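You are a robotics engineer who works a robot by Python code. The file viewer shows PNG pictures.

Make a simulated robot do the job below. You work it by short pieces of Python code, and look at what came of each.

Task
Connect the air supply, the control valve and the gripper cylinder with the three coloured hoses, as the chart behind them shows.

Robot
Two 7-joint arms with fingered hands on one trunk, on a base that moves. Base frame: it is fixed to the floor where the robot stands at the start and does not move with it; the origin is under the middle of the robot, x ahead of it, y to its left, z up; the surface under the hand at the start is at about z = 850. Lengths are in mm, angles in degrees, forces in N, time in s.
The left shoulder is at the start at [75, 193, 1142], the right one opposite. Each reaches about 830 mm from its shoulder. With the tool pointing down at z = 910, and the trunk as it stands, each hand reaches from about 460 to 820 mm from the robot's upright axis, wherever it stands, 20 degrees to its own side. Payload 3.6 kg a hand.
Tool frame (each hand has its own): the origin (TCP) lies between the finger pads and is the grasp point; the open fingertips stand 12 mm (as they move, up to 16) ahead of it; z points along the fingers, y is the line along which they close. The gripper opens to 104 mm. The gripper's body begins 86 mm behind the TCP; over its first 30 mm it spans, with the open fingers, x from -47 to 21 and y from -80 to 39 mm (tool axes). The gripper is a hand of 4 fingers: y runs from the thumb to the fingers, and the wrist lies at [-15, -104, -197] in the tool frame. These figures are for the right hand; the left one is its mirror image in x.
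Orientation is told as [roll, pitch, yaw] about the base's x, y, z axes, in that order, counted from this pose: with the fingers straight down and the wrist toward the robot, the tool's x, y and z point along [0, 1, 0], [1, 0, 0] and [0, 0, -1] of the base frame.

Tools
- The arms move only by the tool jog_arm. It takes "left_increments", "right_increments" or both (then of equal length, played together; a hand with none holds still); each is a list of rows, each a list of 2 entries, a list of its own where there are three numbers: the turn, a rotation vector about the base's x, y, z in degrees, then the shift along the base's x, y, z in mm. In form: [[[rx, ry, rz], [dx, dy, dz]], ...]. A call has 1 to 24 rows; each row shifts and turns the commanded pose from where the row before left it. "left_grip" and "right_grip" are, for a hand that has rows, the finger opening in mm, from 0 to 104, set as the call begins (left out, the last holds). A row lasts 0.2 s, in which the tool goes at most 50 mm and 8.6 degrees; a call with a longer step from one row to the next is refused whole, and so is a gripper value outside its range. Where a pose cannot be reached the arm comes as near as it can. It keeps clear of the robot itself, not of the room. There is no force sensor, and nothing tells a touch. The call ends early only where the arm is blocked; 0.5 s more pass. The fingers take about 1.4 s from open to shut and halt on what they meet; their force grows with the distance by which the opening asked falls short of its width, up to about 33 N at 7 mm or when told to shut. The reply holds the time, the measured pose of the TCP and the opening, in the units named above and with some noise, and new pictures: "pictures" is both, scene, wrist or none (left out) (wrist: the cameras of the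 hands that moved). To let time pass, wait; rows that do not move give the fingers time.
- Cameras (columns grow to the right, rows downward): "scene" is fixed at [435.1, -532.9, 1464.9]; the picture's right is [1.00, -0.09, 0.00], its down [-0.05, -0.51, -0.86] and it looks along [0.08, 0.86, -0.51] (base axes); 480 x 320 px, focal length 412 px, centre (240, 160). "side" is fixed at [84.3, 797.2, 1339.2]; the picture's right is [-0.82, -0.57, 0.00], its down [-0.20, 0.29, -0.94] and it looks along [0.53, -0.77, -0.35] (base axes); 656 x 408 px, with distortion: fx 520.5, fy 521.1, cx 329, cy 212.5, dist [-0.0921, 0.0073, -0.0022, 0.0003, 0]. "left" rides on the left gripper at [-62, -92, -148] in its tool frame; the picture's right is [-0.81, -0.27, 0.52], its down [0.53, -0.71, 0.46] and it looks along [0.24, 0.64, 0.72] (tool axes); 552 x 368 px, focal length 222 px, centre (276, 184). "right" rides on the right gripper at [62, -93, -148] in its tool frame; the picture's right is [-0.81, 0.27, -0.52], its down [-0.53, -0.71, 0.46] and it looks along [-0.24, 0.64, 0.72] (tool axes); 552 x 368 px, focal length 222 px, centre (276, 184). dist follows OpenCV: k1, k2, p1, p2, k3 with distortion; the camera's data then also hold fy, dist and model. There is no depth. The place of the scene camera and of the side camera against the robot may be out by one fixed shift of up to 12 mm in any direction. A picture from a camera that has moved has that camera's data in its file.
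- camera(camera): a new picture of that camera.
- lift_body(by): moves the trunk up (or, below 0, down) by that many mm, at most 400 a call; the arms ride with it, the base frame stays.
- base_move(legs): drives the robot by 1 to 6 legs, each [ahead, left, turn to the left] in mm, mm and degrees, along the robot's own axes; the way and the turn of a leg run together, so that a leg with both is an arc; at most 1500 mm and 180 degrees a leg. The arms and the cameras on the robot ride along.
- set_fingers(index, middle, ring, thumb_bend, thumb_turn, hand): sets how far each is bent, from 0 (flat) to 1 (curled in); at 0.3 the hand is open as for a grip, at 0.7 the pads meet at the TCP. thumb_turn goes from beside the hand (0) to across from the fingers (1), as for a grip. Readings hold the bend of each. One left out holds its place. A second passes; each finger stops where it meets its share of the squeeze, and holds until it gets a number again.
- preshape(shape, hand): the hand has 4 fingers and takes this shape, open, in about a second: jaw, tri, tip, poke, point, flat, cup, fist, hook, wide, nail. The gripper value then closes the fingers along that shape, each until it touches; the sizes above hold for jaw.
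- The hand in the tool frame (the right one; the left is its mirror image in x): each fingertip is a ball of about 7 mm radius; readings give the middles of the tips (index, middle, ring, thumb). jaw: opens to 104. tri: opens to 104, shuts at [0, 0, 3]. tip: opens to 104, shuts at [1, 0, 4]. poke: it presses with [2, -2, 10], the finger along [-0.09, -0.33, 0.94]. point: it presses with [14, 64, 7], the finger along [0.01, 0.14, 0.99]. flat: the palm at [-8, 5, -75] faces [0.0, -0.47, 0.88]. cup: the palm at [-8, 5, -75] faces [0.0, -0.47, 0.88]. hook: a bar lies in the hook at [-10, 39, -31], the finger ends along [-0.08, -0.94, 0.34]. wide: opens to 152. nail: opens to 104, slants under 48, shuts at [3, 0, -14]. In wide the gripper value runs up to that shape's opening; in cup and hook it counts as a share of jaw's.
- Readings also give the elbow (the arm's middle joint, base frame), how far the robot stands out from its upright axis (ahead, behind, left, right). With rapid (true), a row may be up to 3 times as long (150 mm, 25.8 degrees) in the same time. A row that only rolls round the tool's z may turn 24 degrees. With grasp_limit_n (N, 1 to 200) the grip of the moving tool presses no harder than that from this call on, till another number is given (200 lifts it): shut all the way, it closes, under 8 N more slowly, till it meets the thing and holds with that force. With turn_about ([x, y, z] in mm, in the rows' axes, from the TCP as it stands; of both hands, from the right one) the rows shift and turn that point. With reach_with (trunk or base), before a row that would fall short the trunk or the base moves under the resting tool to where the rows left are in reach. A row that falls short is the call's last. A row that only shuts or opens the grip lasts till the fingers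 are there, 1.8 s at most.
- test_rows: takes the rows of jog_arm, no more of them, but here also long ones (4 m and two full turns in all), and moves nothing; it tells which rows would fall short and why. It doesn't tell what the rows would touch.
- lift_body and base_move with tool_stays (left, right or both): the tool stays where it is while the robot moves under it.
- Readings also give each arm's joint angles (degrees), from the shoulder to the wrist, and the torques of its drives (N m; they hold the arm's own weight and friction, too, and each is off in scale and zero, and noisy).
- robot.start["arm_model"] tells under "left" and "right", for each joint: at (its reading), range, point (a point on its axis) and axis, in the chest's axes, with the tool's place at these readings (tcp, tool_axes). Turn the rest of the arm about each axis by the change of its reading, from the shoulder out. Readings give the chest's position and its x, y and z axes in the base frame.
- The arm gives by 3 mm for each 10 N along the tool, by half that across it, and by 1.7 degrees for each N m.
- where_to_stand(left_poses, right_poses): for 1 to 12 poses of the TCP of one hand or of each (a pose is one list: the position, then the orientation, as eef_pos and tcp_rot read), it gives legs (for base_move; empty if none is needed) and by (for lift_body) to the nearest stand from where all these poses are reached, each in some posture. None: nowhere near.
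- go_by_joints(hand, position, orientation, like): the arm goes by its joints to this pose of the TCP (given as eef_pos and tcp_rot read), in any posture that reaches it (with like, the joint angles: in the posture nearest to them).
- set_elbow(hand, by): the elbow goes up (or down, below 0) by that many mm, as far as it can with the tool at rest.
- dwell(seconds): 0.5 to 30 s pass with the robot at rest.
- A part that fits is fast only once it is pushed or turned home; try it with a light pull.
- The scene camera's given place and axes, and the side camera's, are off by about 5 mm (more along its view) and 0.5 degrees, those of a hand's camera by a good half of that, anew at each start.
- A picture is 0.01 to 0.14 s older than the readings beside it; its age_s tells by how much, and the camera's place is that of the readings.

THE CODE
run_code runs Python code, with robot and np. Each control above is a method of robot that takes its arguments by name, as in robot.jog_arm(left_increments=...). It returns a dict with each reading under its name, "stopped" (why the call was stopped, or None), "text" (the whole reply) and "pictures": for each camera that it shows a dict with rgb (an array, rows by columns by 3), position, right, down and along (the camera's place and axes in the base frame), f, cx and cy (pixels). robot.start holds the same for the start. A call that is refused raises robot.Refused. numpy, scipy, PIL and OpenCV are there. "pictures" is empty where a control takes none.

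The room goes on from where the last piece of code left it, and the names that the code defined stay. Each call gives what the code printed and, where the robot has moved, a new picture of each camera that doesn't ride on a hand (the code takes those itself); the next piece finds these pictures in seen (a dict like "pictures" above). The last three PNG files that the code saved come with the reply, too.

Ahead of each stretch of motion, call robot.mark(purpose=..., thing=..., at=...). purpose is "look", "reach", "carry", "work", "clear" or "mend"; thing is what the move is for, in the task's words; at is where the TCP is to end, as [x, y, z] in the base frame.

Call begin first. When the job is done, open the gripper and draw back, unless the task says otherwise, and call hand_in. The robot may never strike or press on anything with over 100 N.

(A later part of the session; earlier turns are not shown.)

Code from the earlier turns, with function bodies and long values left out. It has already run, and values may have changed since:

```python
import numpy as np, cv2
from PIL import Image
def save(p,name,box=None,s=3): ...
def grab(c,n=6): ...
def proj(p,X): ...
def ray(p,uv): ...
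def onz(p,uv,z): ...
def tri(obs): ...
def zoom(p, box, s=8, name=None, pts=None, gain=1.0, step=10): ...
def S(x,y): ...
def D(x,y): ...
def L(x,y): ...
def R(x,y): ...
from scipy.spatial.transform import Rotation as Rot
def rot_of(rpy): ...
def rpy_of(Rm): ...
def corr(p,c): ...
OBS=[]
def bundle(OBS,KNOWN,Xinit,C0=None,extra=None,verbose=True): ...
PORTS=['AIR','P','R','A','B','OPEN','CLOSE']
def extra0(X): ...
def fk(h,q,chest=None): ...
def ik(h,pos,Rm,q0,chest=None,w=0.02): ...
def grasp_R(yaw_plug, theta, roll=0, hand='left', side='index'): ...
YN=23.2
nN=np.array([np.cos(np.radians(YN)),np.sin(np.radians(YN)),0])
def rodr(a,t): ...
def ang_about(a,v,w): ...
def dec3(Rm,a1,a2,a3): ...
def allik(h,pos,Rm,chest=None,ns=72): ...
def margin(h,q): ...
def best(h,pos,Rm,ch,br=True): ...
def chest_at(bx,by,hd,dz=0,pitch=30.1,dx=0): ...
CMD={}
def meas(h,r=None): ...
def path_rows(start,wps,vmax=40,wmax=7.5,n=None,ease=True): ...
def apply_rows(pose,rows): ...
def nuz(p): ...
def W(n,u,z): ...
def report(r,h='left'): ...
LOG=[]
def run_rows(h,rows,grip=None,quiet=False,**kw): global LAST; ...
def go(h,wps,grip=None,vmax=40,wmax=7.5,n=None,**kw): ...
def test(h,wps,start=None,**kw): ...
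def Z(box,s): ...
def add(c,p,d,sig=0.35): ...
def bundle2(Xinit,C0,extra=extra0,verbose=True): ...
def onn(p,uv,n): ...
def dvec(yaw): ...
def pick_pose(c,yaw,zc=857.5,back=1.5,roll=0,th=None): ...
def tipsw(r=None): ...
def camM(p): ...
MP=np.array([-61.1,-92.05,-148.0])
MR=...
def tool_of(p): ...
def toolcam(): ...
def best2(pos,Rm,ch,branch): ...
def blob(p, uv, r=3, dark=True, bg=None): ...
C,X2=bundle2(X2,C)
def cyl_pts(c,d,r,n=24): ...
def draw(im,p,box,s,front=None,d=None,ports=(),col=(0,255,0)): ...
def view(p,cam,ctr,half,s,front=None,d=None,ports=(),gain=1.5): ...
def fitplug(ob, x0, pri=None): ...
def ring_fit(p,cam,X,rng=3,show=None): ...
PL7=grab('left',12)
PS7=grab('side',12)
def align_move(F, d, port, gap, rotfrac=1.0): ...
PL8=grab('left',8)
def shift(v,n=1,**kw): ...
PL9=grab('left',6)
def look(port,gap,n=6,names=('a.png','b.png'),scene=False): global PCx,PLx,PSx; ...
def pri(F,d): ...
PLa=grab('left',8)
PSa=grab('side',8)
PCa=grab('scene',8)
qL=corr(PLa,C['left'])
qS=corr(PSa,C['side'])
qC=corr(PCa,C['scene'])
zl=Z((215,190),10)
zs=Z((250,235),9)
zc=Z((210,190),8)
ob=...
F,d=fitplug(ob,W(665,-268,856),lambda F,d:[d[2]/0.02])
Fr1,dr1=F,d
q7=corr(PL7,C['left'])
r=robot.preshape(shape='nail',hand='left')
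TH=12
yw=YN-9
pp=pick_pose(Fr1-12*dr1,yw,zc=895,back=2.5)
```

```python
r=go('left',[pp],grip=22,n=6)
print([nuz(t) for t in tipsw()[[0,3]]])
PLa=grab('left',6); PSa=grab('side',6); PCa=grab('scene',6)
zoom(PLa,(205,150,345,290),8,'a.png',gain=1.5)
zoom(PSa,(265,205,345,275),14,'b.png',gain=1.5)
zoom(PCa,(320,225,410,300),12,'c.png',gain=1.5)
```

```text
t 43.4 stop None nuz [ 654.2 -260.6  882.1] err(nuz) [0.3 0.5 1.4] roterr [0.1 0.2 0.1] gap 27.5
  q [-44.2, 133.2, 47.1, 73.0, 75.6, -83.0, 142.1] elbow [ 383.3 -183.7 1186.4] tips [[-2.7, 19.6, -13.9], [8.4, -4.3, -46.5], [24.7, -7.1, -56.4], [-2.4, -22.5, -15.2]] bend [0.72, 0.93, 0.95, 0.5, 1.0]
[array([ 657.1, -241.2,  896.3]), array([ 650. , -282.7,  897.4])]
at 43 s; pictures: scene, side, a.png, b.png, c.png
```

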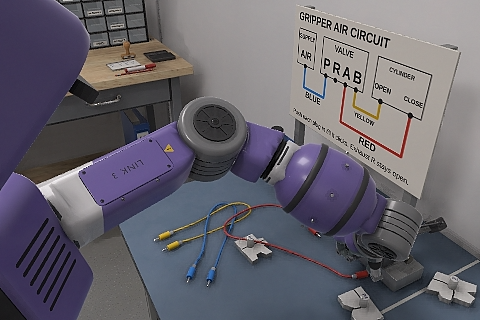

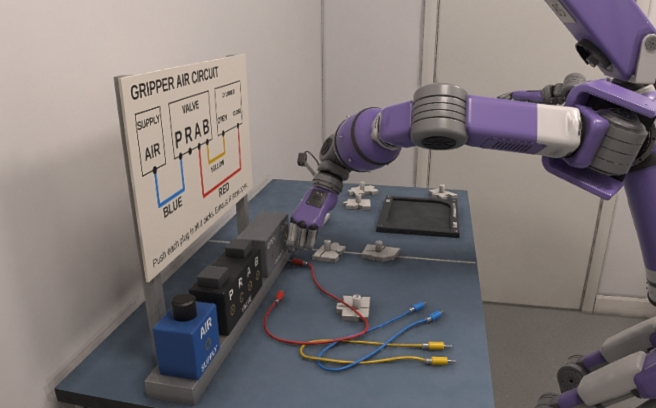

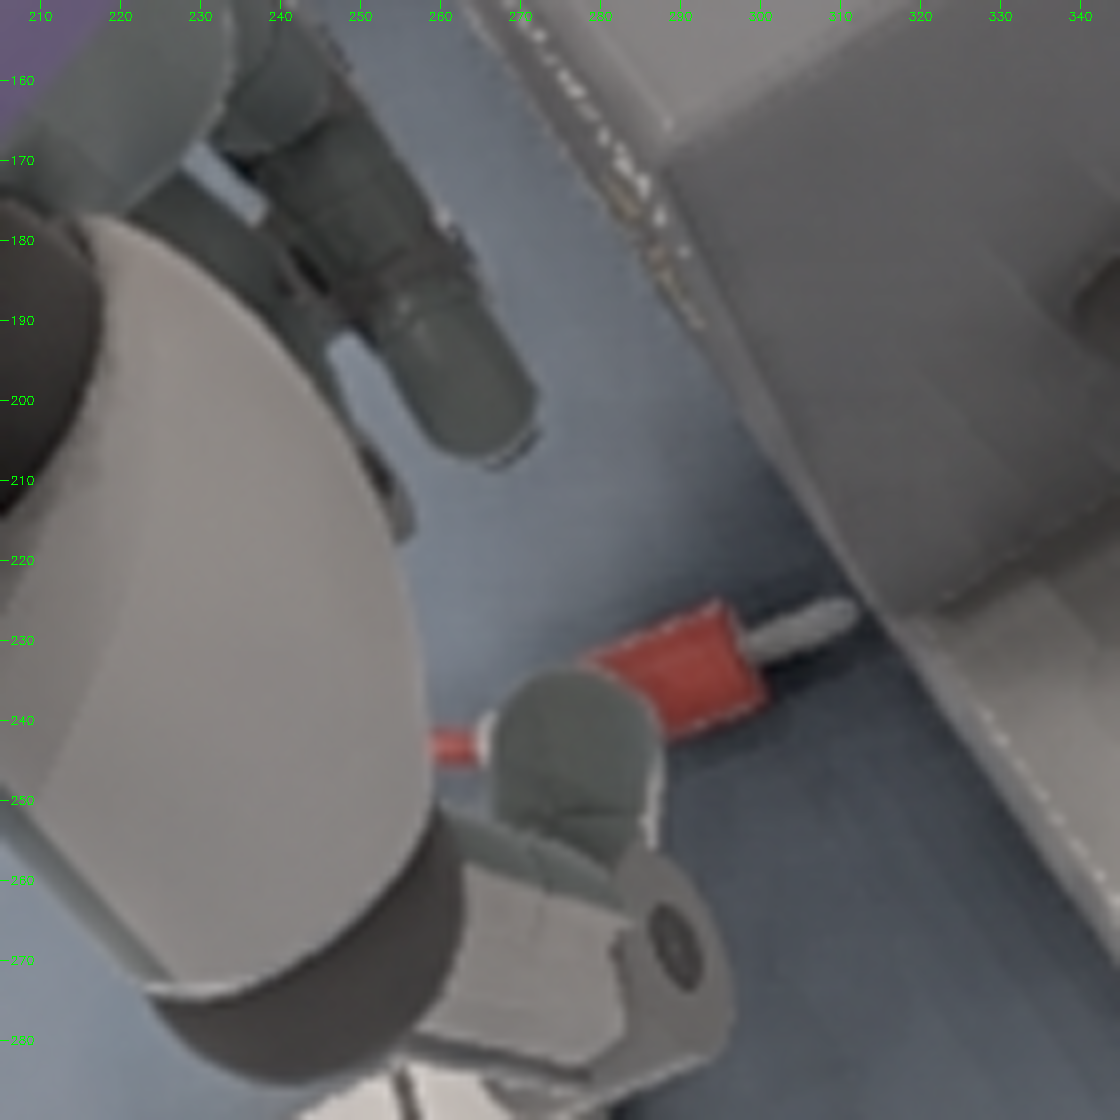

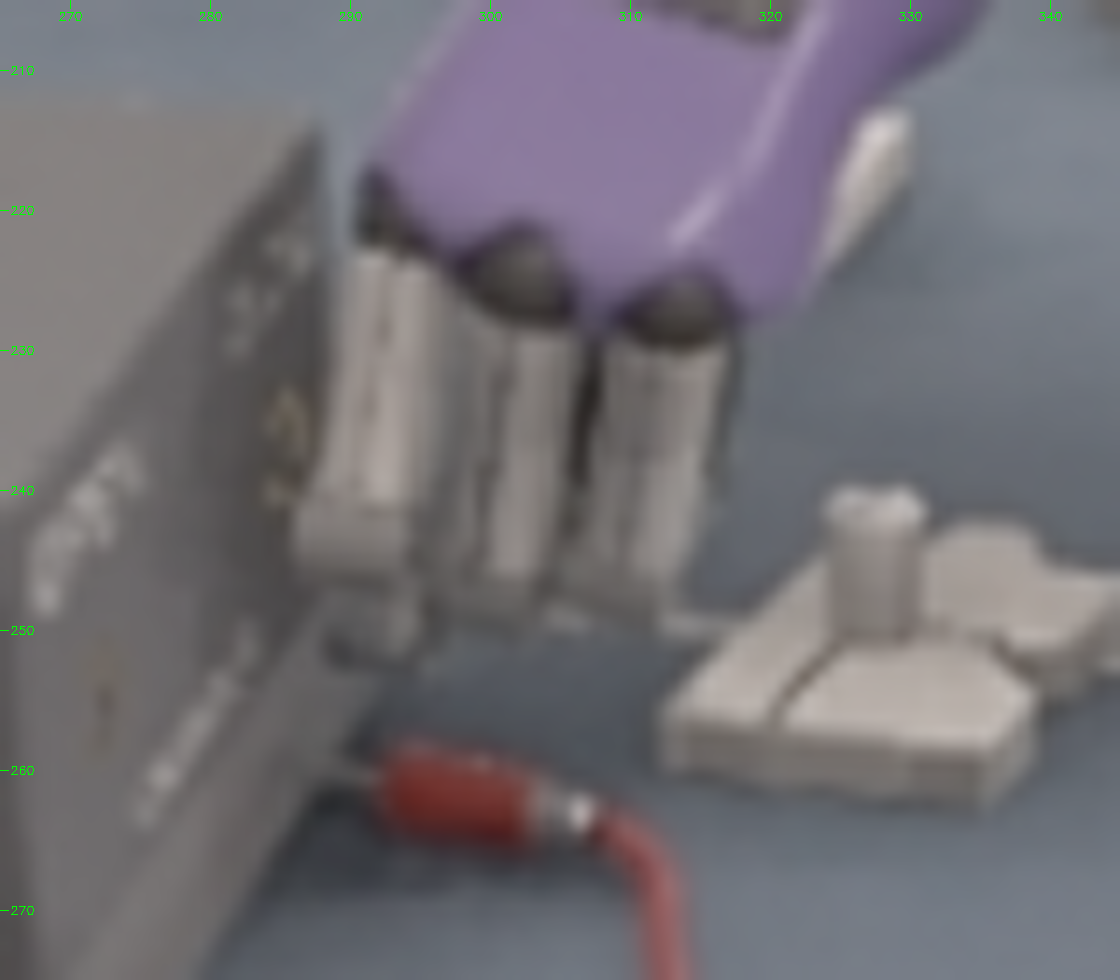

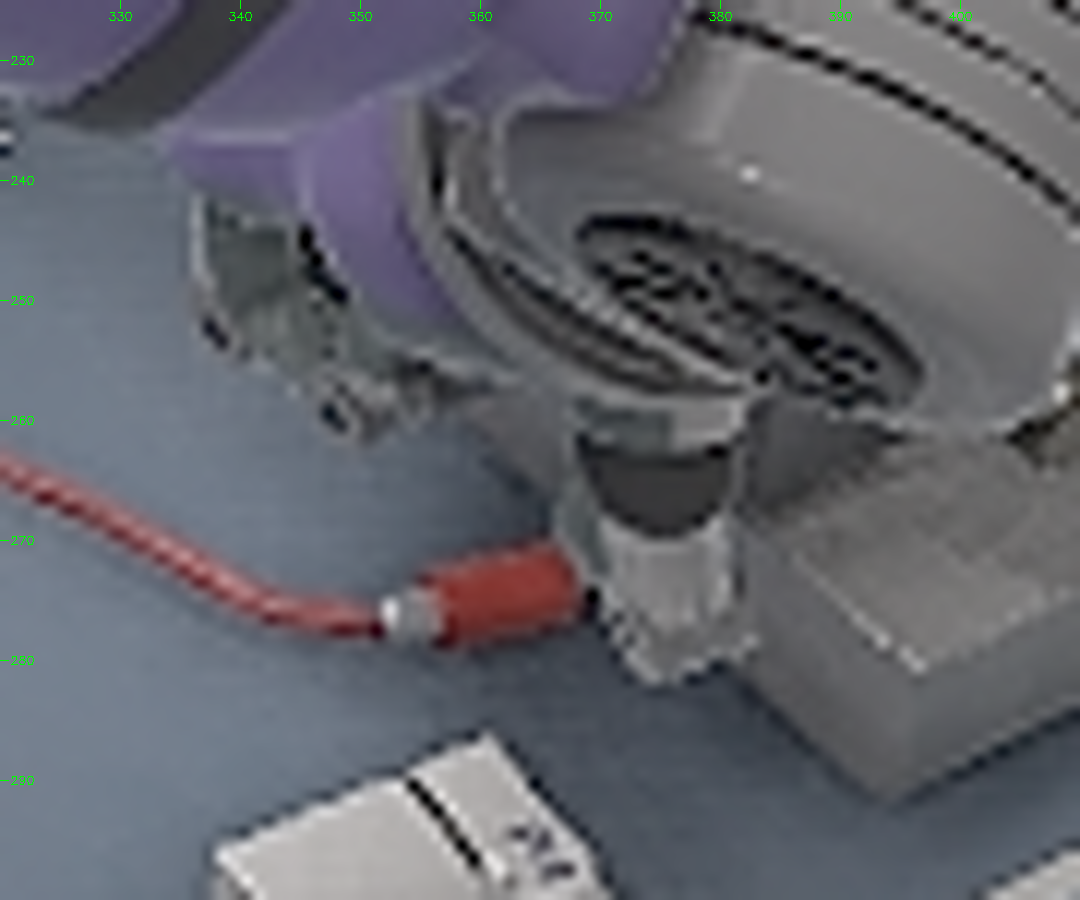

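```python
qL=corr(PLa,C['left']); zl=Z((205,150),8)
ob=[(qL,0,zl(746,652),(.4,.4)),(qL,13.5,zl(860,606),(.5,.4))]+ob[2:]
F,d=fitplug(ob,W(665,-268,856),lambda F,d:[d[2]/0.02]); print('centre',nuz(F-12*d)); Fr1,dr1=F,d
PIN=np.array([-2.5,-1.2,-14.5])
pp=pick_pose(Fr1-12*dr1,YN-10,zc=856.0,back=2.0)
p0=CMD['left'][0]
r=go('left',[(pp[0]+[0,0,6],pp[1]),pp],n=5)
print([nuz(t) for t in tipsw()[[0,3]]],r['left_joint torques'],LOG[-2]['left_joint torques'])
PLb=grab('left',6); PSb=grab('side',6); PCb=grab('scene',6)
zoom(PLb,(225,165,325,285),9,'a.png',gain=1.5)
zoom(PSb,(265,215,345,285),14,'b.png',gain=1.5)
zoom(PCb,(320,235,410,310),12,'c.png',gain=1.5)
```

```text
front [ 668.5 -263.6  854.4] yaw,pitch [-11.2  -0.1] sd [0.3 0.4 0.6 1.3 1.1] res [ 1.  -0.5 -0.4  0.2  1.1 -0.4  0.2  0.2 -0.4 -0.5 -0.3  0.3 -0.6 -0.
 -0.1]
centre [ 656.7 -261.3  854.4]
t 44.8 stop None nuz [ 656.7 -259.1  842.3] err(nuz) [1.3 0.8 1. ] roterr [0.1 0.1 0.2] gap 22.4
  q [-49.1, 134.4, 46.5, 70.6, 74.7, -78.3, 143.4] elbow [ 383.1 -189.  1167.6] tips [[-2.5, 18.1, -14.0], [9.2, -4.3, -47.2], [24.7, -6.3, -54.7], [-2.0, -18.6, -14.8]] bend [0.72, 0.93, 0.95, 0.5, 1.0]
[array([ 659.4, -241.2,  856.5]), array([ 652.5, -277.2,  857.2])] [13.07, 2.88, 4.25, -3.28, -0.31, -0.04, -0.17] [14.99, 3.17, 5.64, -2.62, -0.58, -0.16, -0.07]
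at 45 s; pictures: scene, side, a.png, b.png, c.png
```

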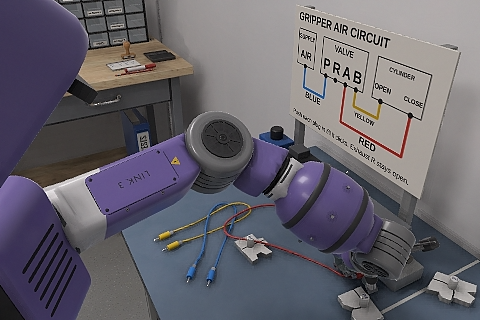

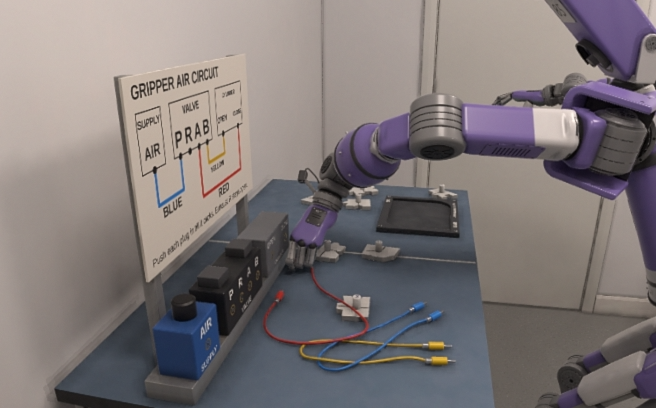

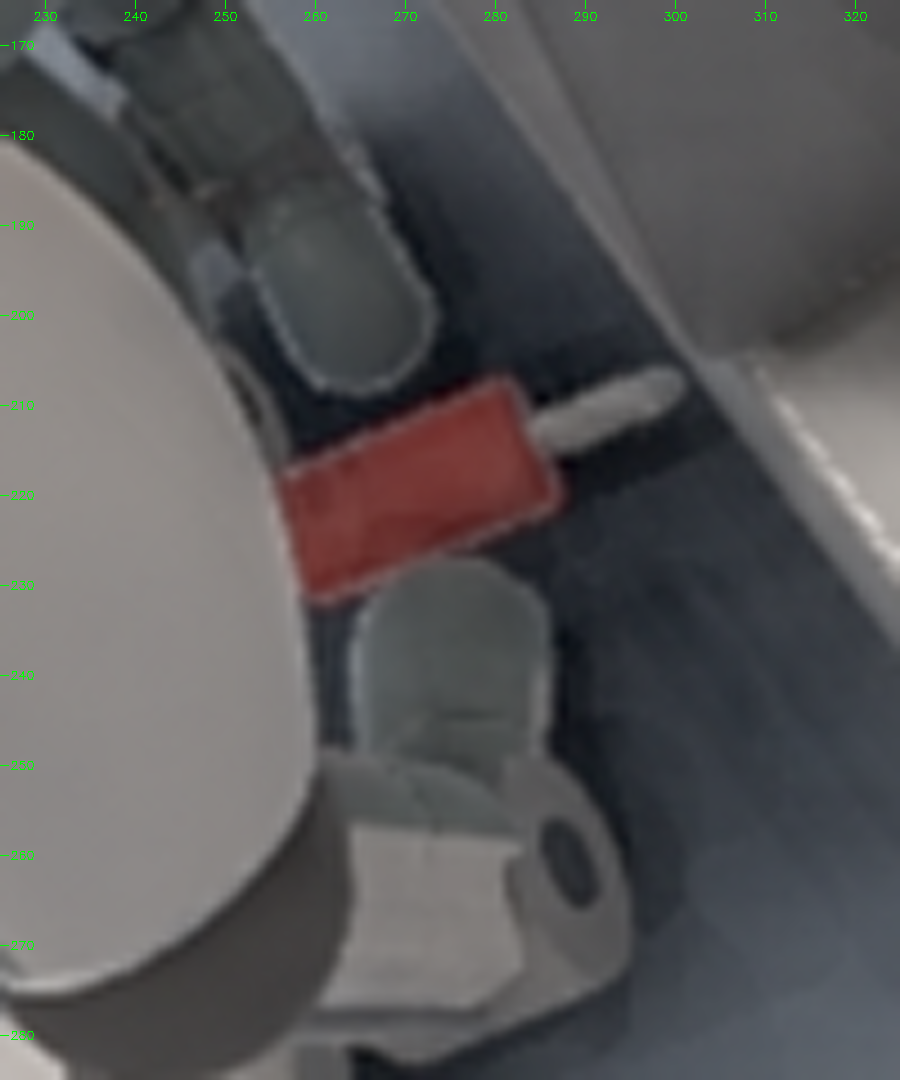

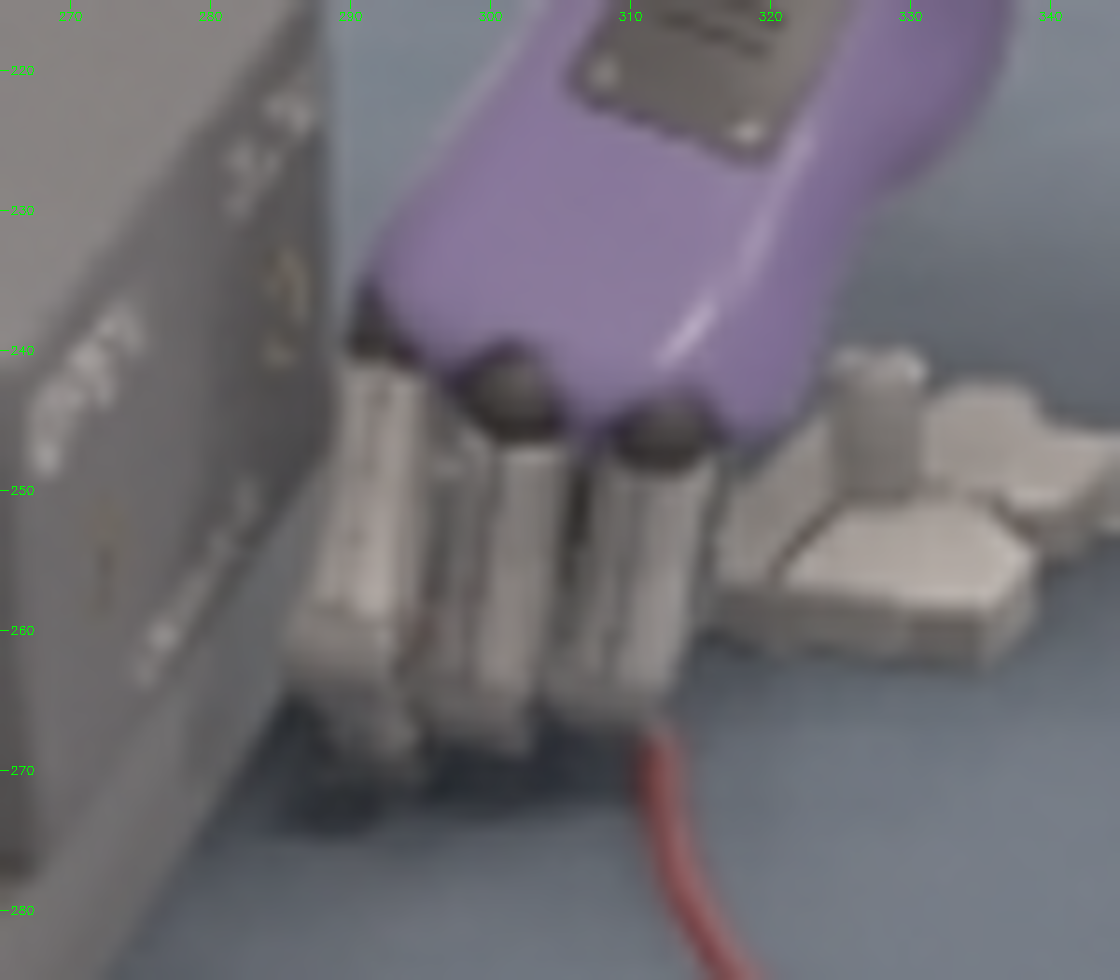

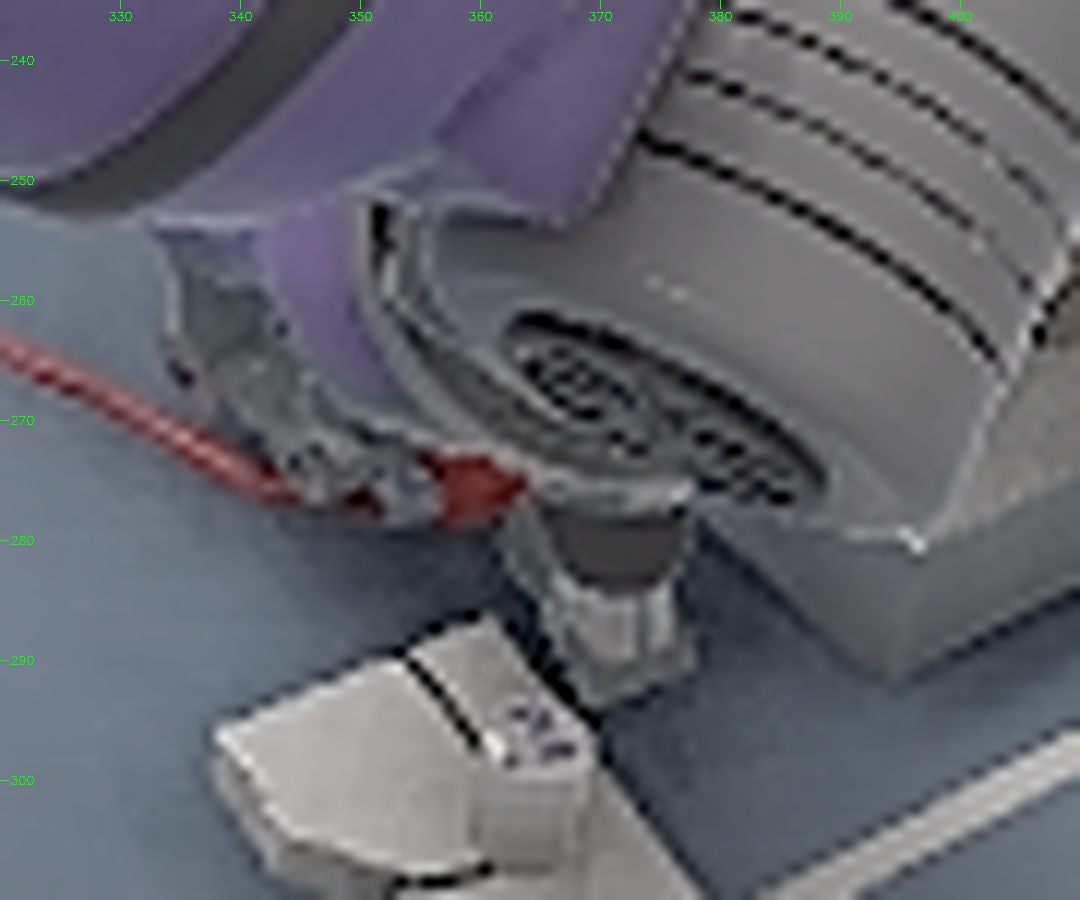

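```python
r=shift([[0,0,0]],grip=0,grasp_limit_n=6)
print([nuz(t) for t in tipsw()[[0,3]]],r['left_joint torques'])
PLc=grab('left',6); PCc=grab('scene',6)
zoom(PLc,(235,175,315,265),12,'a.png',gain=1.6)
```

```text
t 45.5 stop None nuz [ 656.9 -259.5  842.5] err(nuz) [1.4 0.4 1.2] roterr [0.1 0.1 0.2] gap 11.4
  q [-49.1, 134.4, 46.5, 70.6, 74.7, -78.3, 143.4] elbow [ 386.1 -192.4 1165.4] tips [[-4.1, 11.4, -12.8], [8.1, -3.9, -46.8], [24.7, -6.3, -54.7], [-2.4, -13.8, -14.8]] bend [0.74, 0.93, 0.95, 0.5, 1.0]
[array([ 660.2, -248.5,  855.9]), array([ 653.9, -273. ,  857.5])] [12.37, 2.35, 4.13, -2.56, -0.25, -0.17, -0.25]
at 46 s; pictures: scene, side, a.png
```

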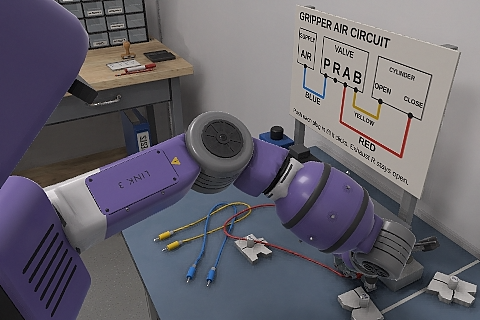

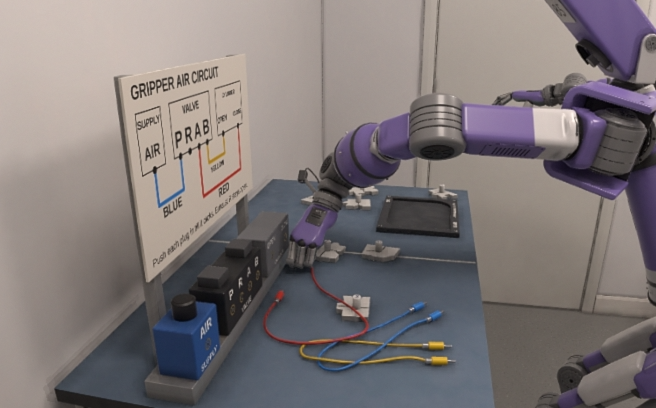

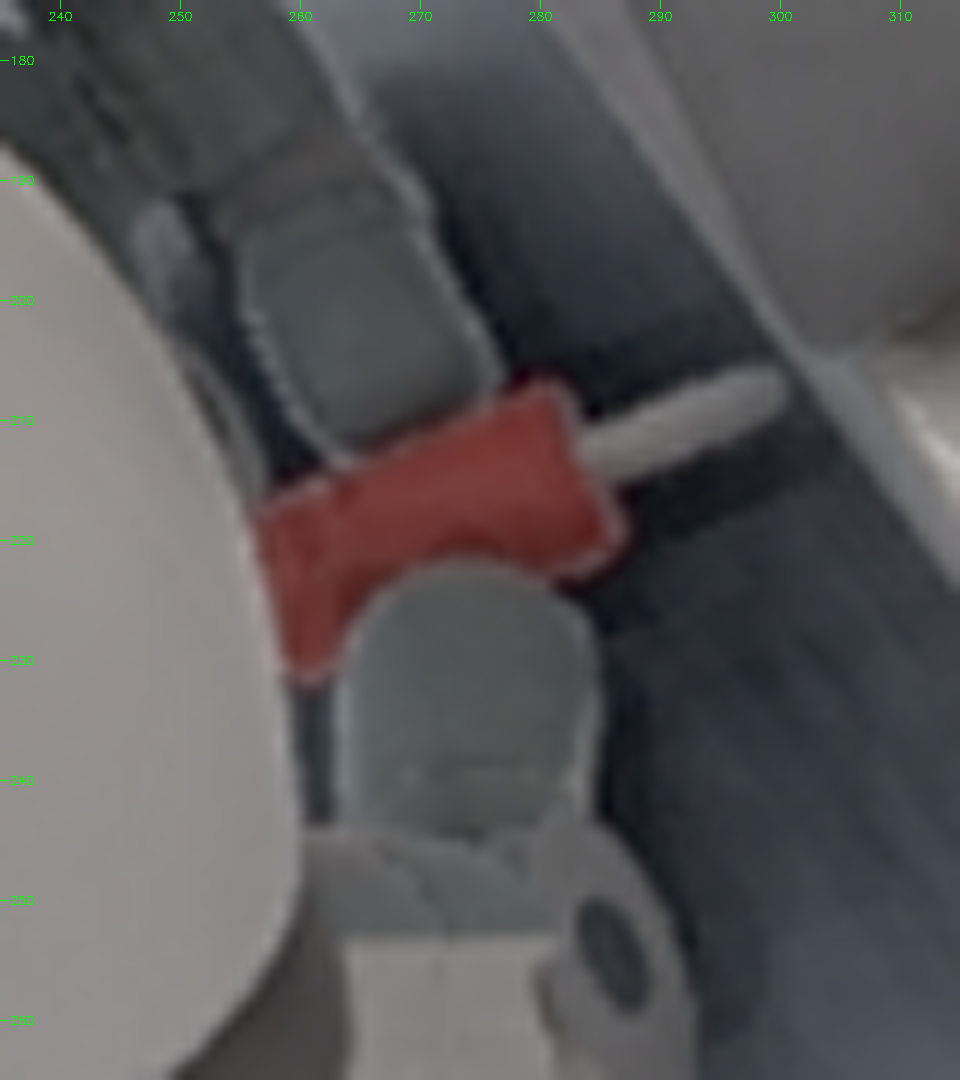

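```python
robot.mark(purpose="carry",thing="red hose, first plug to CLOSE",at=W(640,-253,900).round().tolist())
r=shift([[0,0,5],[-1,0,8],[-2,0,8]],grip=0,grasp_limit_n=14)
print([nuz(t) for t in tipsw()[[0,3]]],r['left_joint torques'])
PLd=grab('left',6)
a=zoom(PLc,(245,185,315,250),11,gain=1.6); b=zoom(PLd,(245,185,315,250),11,gain=1.6); Image.fromarray(np.hstack([a,b])).save('a.png')
```

```text
t 46.6 stop None nuz [ 652.9 -258.5  863.1] err(nuz) [0.4 1.4 0.8] roterr [0.2 0.2 0.2] gap 5.4
  q [-45.9, 133.2, 46.2, 73.3, 74.8, -80.6, 143.1] elbow [ 380.3 -182.1 1177.9] tips [[-4.2, 8.2, -12.4], [7.8, -4.2, -55.4], [24.8, -5.5, -62.1], [-3.2, -13.5, -14.3]] bend [0.75, 0.98, 1.0, 0.5, 1.0]
[array([ 655.8, -250.7,  876.1]), array([ 650.8, -271.9,  877.7])] [14.76, 3.25, 5.33, -3.05, -0.44, -0.18, -0.18]
at 47 s; pictures: scene, side, a.png
```

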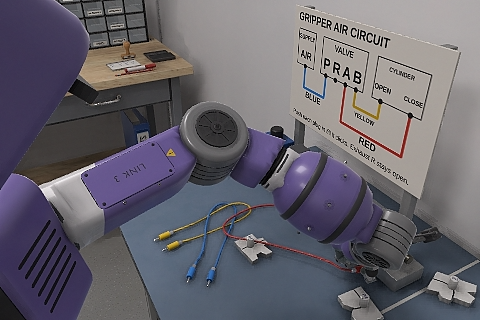

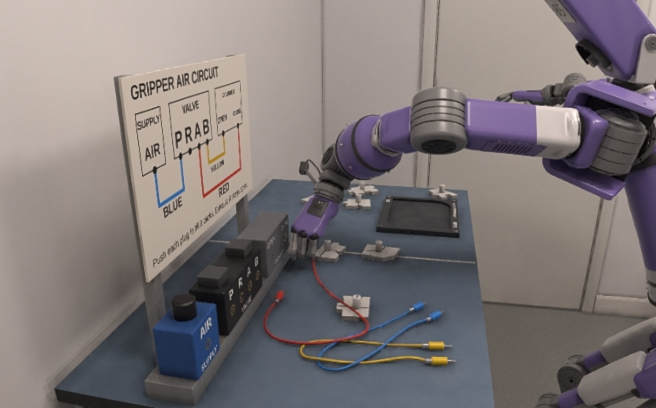

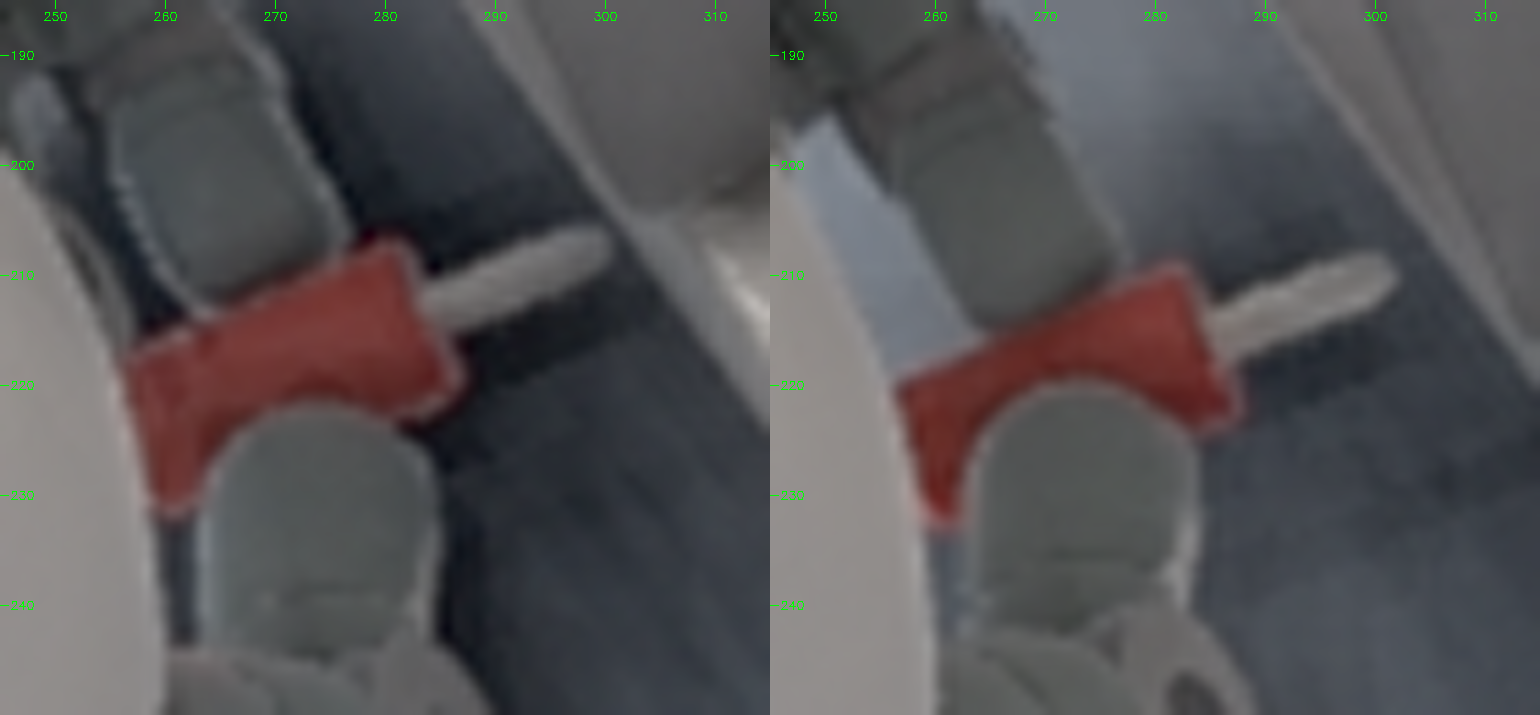

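```python
def intool(uv,y):
    c=toolcam(); dd=ray(c,uv); return c['position']+dd*(y-c['position'][1])/dd[1]
zl=Z((245-70,185),11)
fT=intool(zl(1204,345),-2.3); tT=intool(zl(1399,268),-2.3); print(fT.round(1),tT.round(1),np.linalg.norm(tT-fT))
Rpre=grasp_R(YN,TH)
tipT=fT+13.5*(Rpre.T@nN)
pre=(X2['CLOSE']-nN*11-Rpre@tipT,Rpre); print(nuz(pre[0]))
test('left',[pre,(pre[0]+26*nN,pre[1])])
```

```text
[-11.7  -2.3  -6.8] [-26.1  -2.3  -2.3] 15.142971694906441
[ 646.7 -251.8  904.1]
4 rows: every row is in reach
left fingertips at the last pose, as now bent (base frame): [[715.0, 42.0, 918.0], [701.0, 23.0, 956.0], [685.0, 14.0, 961.0], [722.0, 23.0, 919.0]]
at 47 s; pictures: scene, side
```

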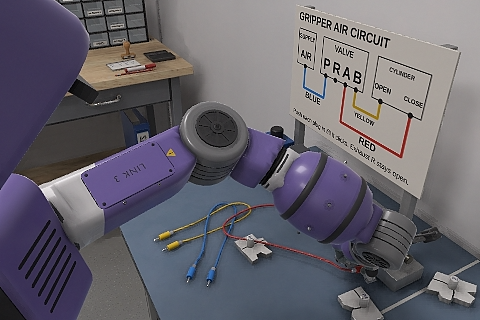

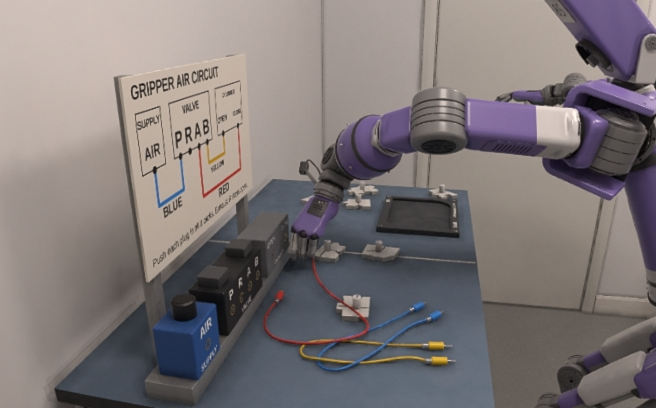

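```python
r=go('left',[pre],vmax=15)
PLe=grab('left',8); PSe=grab('side',10); PCe=grab('scene',8)
Fe=X2['CLOSE']-24.5*nN
a=view(PLe,'left',Fe+8*nN,(36,25),11,Fe,nN,[X2['CLOSE']]); b=view(PSe,'side',Fe,(24,16),16,Fe,nN,[X2['CLOSE']]); c=view(PCe,'scene',Fe-8*nN,(24,16),16,Fe,nN,[X2['CLOSE']])
Image.fromarray(np.hstack(a)).save('a.png'); Image.fromarray(np.hstack(b)).save('b.png'); Image.fromarray(np.hstack(c)).save('c.png')
```

```text
t 48.1 stop None nuz [ 647.6 -249.9  903.8] err(nuz) [ 1.   1.9 -0.3] roterr [-0.1 -0.   0. ] gap 4.9
  q [-42.0, 133.7, 47.2, 71.1, 79.8, -88.7, 146.0] elbow [ 381.6 -185.5 1197.9] tips [[-4.2, 8.2, -12.4], [7.4, -3.5, -58.1], [25.1, -4.5, -65.4], [-1.5, -13.3, -14.8]] bend [0.75, 1.0, 1.0, 0.5, 1.0]
at 48 s; pictures: scene, side, a.png, b.png, c.png
```

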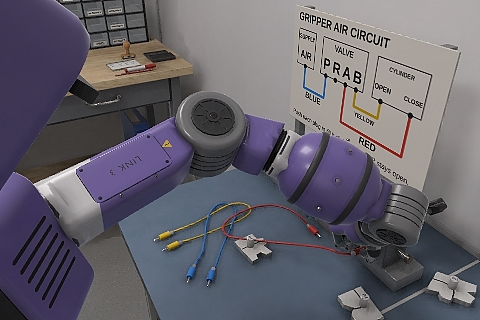

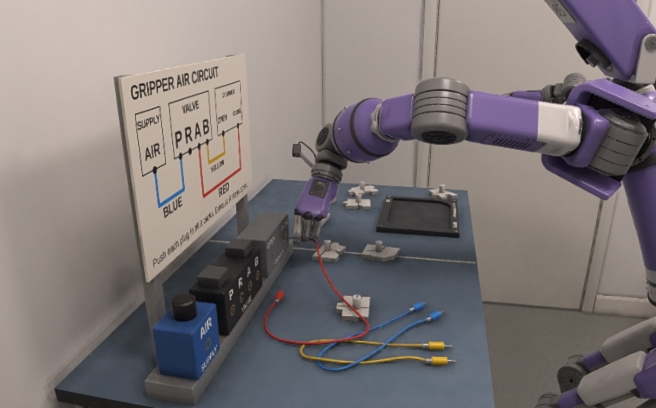

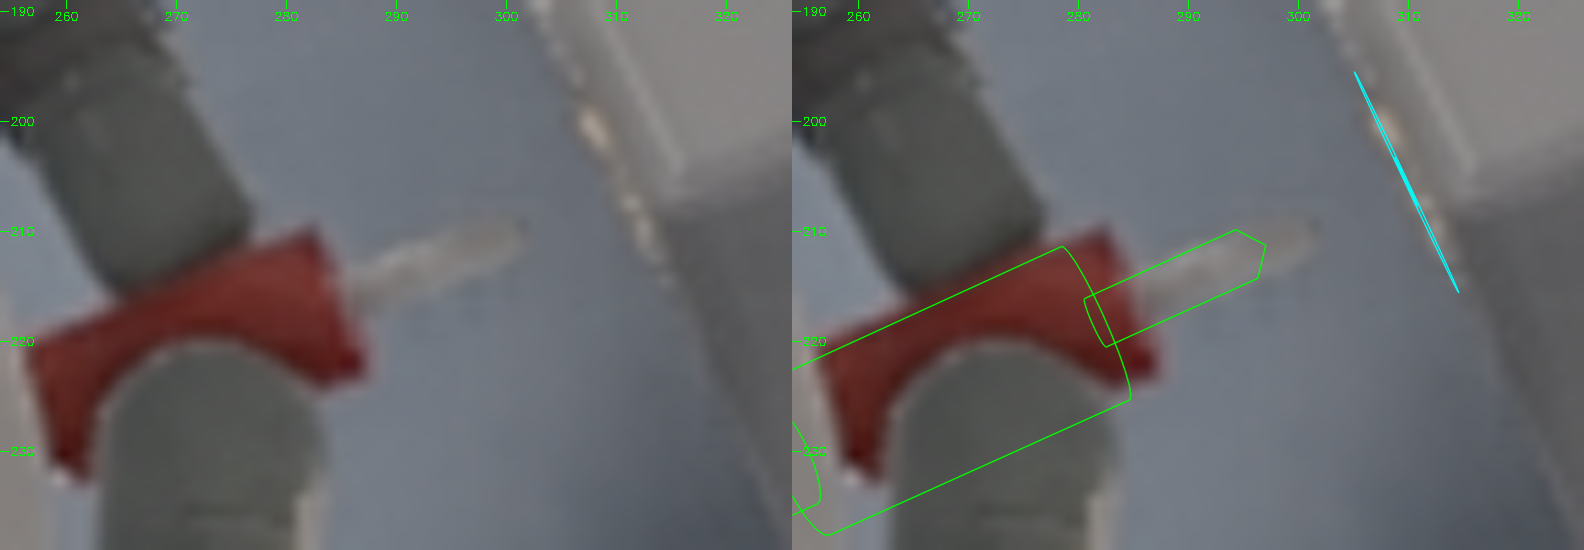

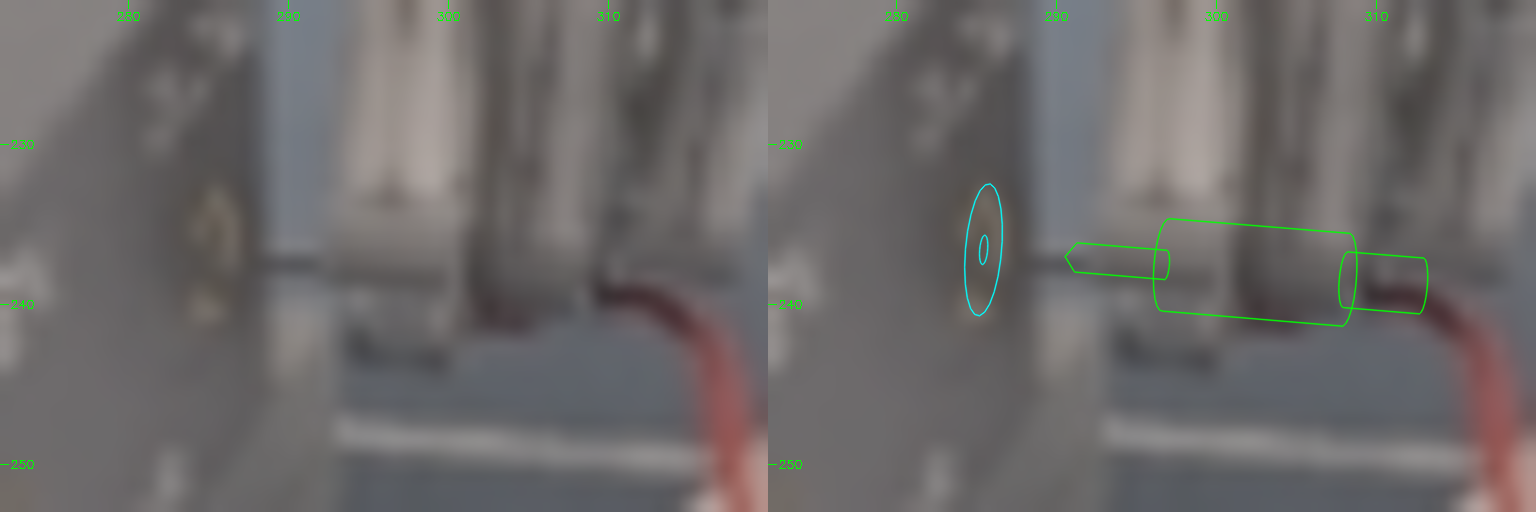

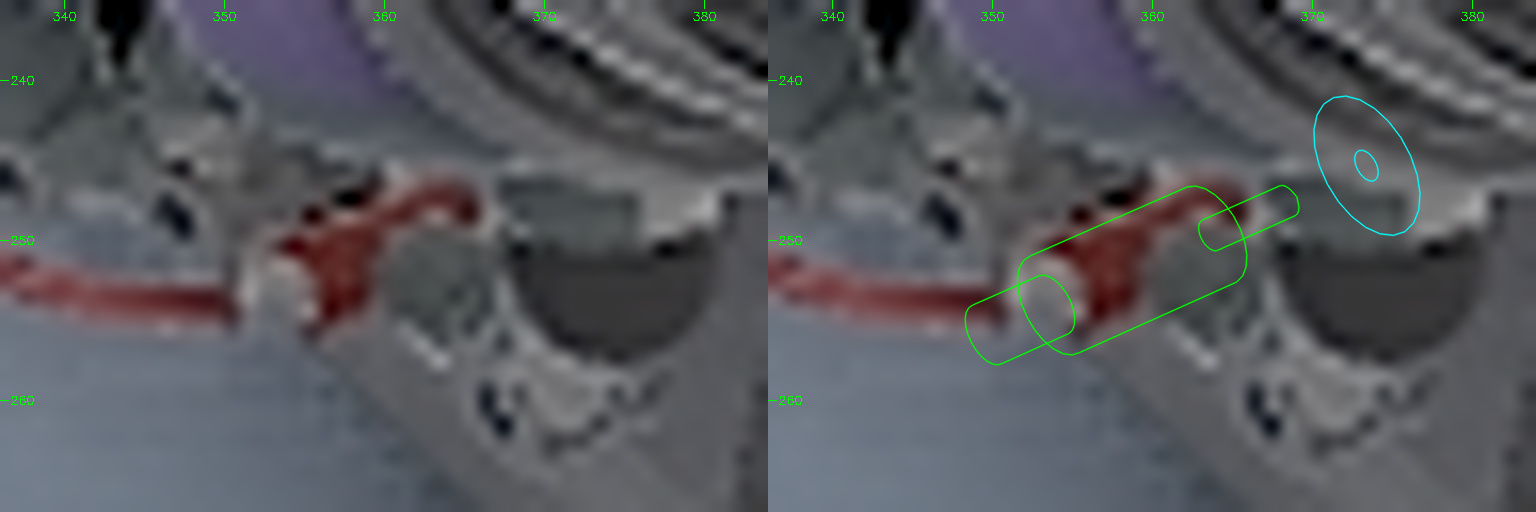

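```python
add('left',PL7,dict(CLOSE=(326.6,211.8)),0.3); add('left',PL8,dict(CLOSE=(314.6,219.9)),0.4); add('left',PL9,dict(CLOSE=(305.0,221.3)),0.4)
OBS[:]=[o for o in OBS if not(o[0]=='side' and o[2] in PORTS)]
for k in PORTS: add('side',PS7,{k:ring_fit(PS7,'side',X2[k],rng=2)[0]},0.25)
C,X2=bundle2(X2,C)
def avgcam(p,r=None):
    # hand camera with the pose averaged over the picture's own and the reply's reading
    t1,R1=tool_of(p); t2,R2=meas('left',r); Rm=Rot.from_matrix([R1,R2]).mean().as_matrix(); t=(t1+t2)/2
    q=dict(p); q['position']=t+Rm@MP; M=Rm@MR; q['right'],q['down'],q['along']=M.T
    print('pose cam',nuz(t1),'reply',nuz(t2),'cmd',nuz(CMD['left'][0])); return q
PLe2=avgcam(PLe)
qL=corr(PLe2,C['left']); qS=corr(PSe,C['side']); qC=corr(PCe,C['scene'])
print(ring_fit(PSe,'side',X2['CLOSE'],rng=2))
ob=[(qL,0,np.array([284.9,216.4]),(.4,.3)),(qL,14,np.array([302.2,209.5]),(.6,.25)),(qL,-23,np.array([257.8,226.9]),(1,.35)),(qS,10,np.array([290.2,237.3]),(2,.3)),(qS,-32,np.array([309.3,239.2]),(1,.4)),(qC,-32,np.array([351.5,254.0]),(1,.6))]
F,d=fitplug(ob,Fe); print('tip',nuz(F+14*d),'port',nuz(X2['CLOSE']))
t,Rm=tool_of(PLe2); print((Rm.T@(F-t)).round(1),(Rm.T@d).round(3))
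```

```text
rms 0.61
left [-0.09  0.2  -0.14  0.31  0.74 -4.07] [0.13 0.13 0.12 0.58 0.68 0.86]
scene [ -0.61  -0.5    0.17 -10.28   2.58   6.16] [0.11 0.12 0.1  1.74 1.53 1.53]
side [ 0.09 -0.34  0.07  6.19 -1.97 -1.89] [0.09 0.09 0.11 1.39 1.19 1.56]
nuis [[ 0.02 -0.08  0.07  0.3  -0.19  0.94]
 [ 0.01 -0.12 -0.01 -0.71 -0.37 -0.1 ]
 [-0.01  0.04 -0.03  0.06  0.06 -0.44]
 [ 0.01  0.06 -0.01  0.19  0.01 -0.09]
 [-0.06 -0.07  0.03 -0.43  0.47  0.02]
 [ 0.03  0.02  0.    0.08 -0.19 -0.12]
 [-0.04 -0.03  0.02 -0.16  0.29  0.15]
 [ 0.09 -0.03 -0.03 -0.07 -0.89  0.09]
 [-0.02 -0.05  0.01 -0.37  0.2   0.05]
 [-0.02  0.04 -0.    0.27  0.15 -0.07]
 [ 0.01  0.   -0.    0.03 -0.1   0.01]]
right [('cylTL', [0.8, 1.1]), ('redcorner2', [-0.9, 0.6])]
side [('r1', [0.4, 1.0]), ('redcorner', [0.0, -1.2])]
left [('cylTR', [-0.0, 1.4])]
AIR [679.9 136.1 913.5] [0.67 0.65 0.67]
P [680.2  41.5 913.5] [0.57 0.55 0.68]
R [680.3   1.9 913.6] [0.54 0.52 0.68]
A [680.3 -38.1 913.5] [0.51 0.51 0.68]
B [680.5 -78.3 913.5] [0.49 0.5  0.68]
OPEN [ 680.6 -163.2  913.4] [0.41 0.33 0.68]
CLOSE [ 680.9 -253.4  913.6] [0.42 0.46 0.66]
r1 [ 611.2 -116.9  856.5] [0.64 0.58 0.81]
r2 [ 649.6 -110.9  856.5] [0.58 0.48 0.8 ]
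b1 [367.  -99.6 856.6] [0.63 0.72 0.81]
b2 [ 397.2 -124.5  856.6] [0.62 0.68 0.81]
y1 [357.2  29.7 856.2] [0.67 0.82 0.8 ]
y2 [363.1  -9.5 856.3] [0.63 0.76 0.79]
pose cam [ 649.3 -251.2  903.9] reply [ 647.6 -249.9  903.8] cmd [ 646.7 -251.8  904.1]
(array([285.36884267, 237.16749819]), array([1.77635684e-15, 4.00000000e-01]))
front [ 658.7 -253.3  913.5] yaw,pitch [-2.4 -0.7] sd [0.3 0.3 0.4 0.8 1.2] res [ 0.6 -0.6 -1.1  0.4  0.9 -0.1  0.4 -0.1  1.2 -0.5 -0.6  0.7 -0.1 -0. ]
tip [ 672.7 -253.9  913.3] port [ 680.9 -253.4  913.6]
[-12.   -2.7  -7.3] [-0.975 -0.041  0.22 ]
at 48 s; pictures: none, as the robot has not moved
```

```python
def align_move(F,d,port,gap,rotfrac=1.0):
    rv=np.cross(d,nN); rv=rv/np.linalg.norm(rv)*np.arcsin(np.linalg.norm(rv))*rotfrac
    dR=Rot.from_rotvec(rv).as_matrix(); tip=F+14*d; p,Rm=CMD['left']
    return (port-gap*nN)+dR@(p-tip),dR@Rm
tg=align_move(F,d,X2['CLOSE'],3.0); 
robot.mark(purpose="work",thing="red hose plug into CLOSE",at=(tg[0]+17*nN).round().tolist())
rows=path_rows(CMD['left'],[tg],n=2)+[[[0,0,0],(nN*x).tolist()] for x in (2.5,3,3)]
r=run_rows('left',rows); print(r['left_joint torques'],LOG[-2]['left_joint torques'])
look('CLOSE',8.5,scene=True)
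```

```text
t 49.6 stop None nuz [ 660.2 -250.5  903.7] err(nuz) [-0.2  1.9 -0.3] roterr [-0.1  0.   0.1] gap 4.9
  q [-44.1, 136.2, 47.8, 65.0, 81.3, -88.6, 145.0] elbow [ 383.  -197.9 1192.2] tips [[-4.2, 8.2, -12.4], [7.4, -1.8, -58.5], [24.4, -3.9, -65.0], [-1.5, -13.3, -14.8]] bend [0.75, 1.0, 1.0, 0.5, 1.0]
[17.29, 3.36, 4.86, -3.47, -1.12, 0.17, -0.01] [15.55, 4.09, 5.13, -3.32, -0.61, -0.41, -0.29]
at 50 s; pictures: scene, side, a.png, b.png, c.png
```

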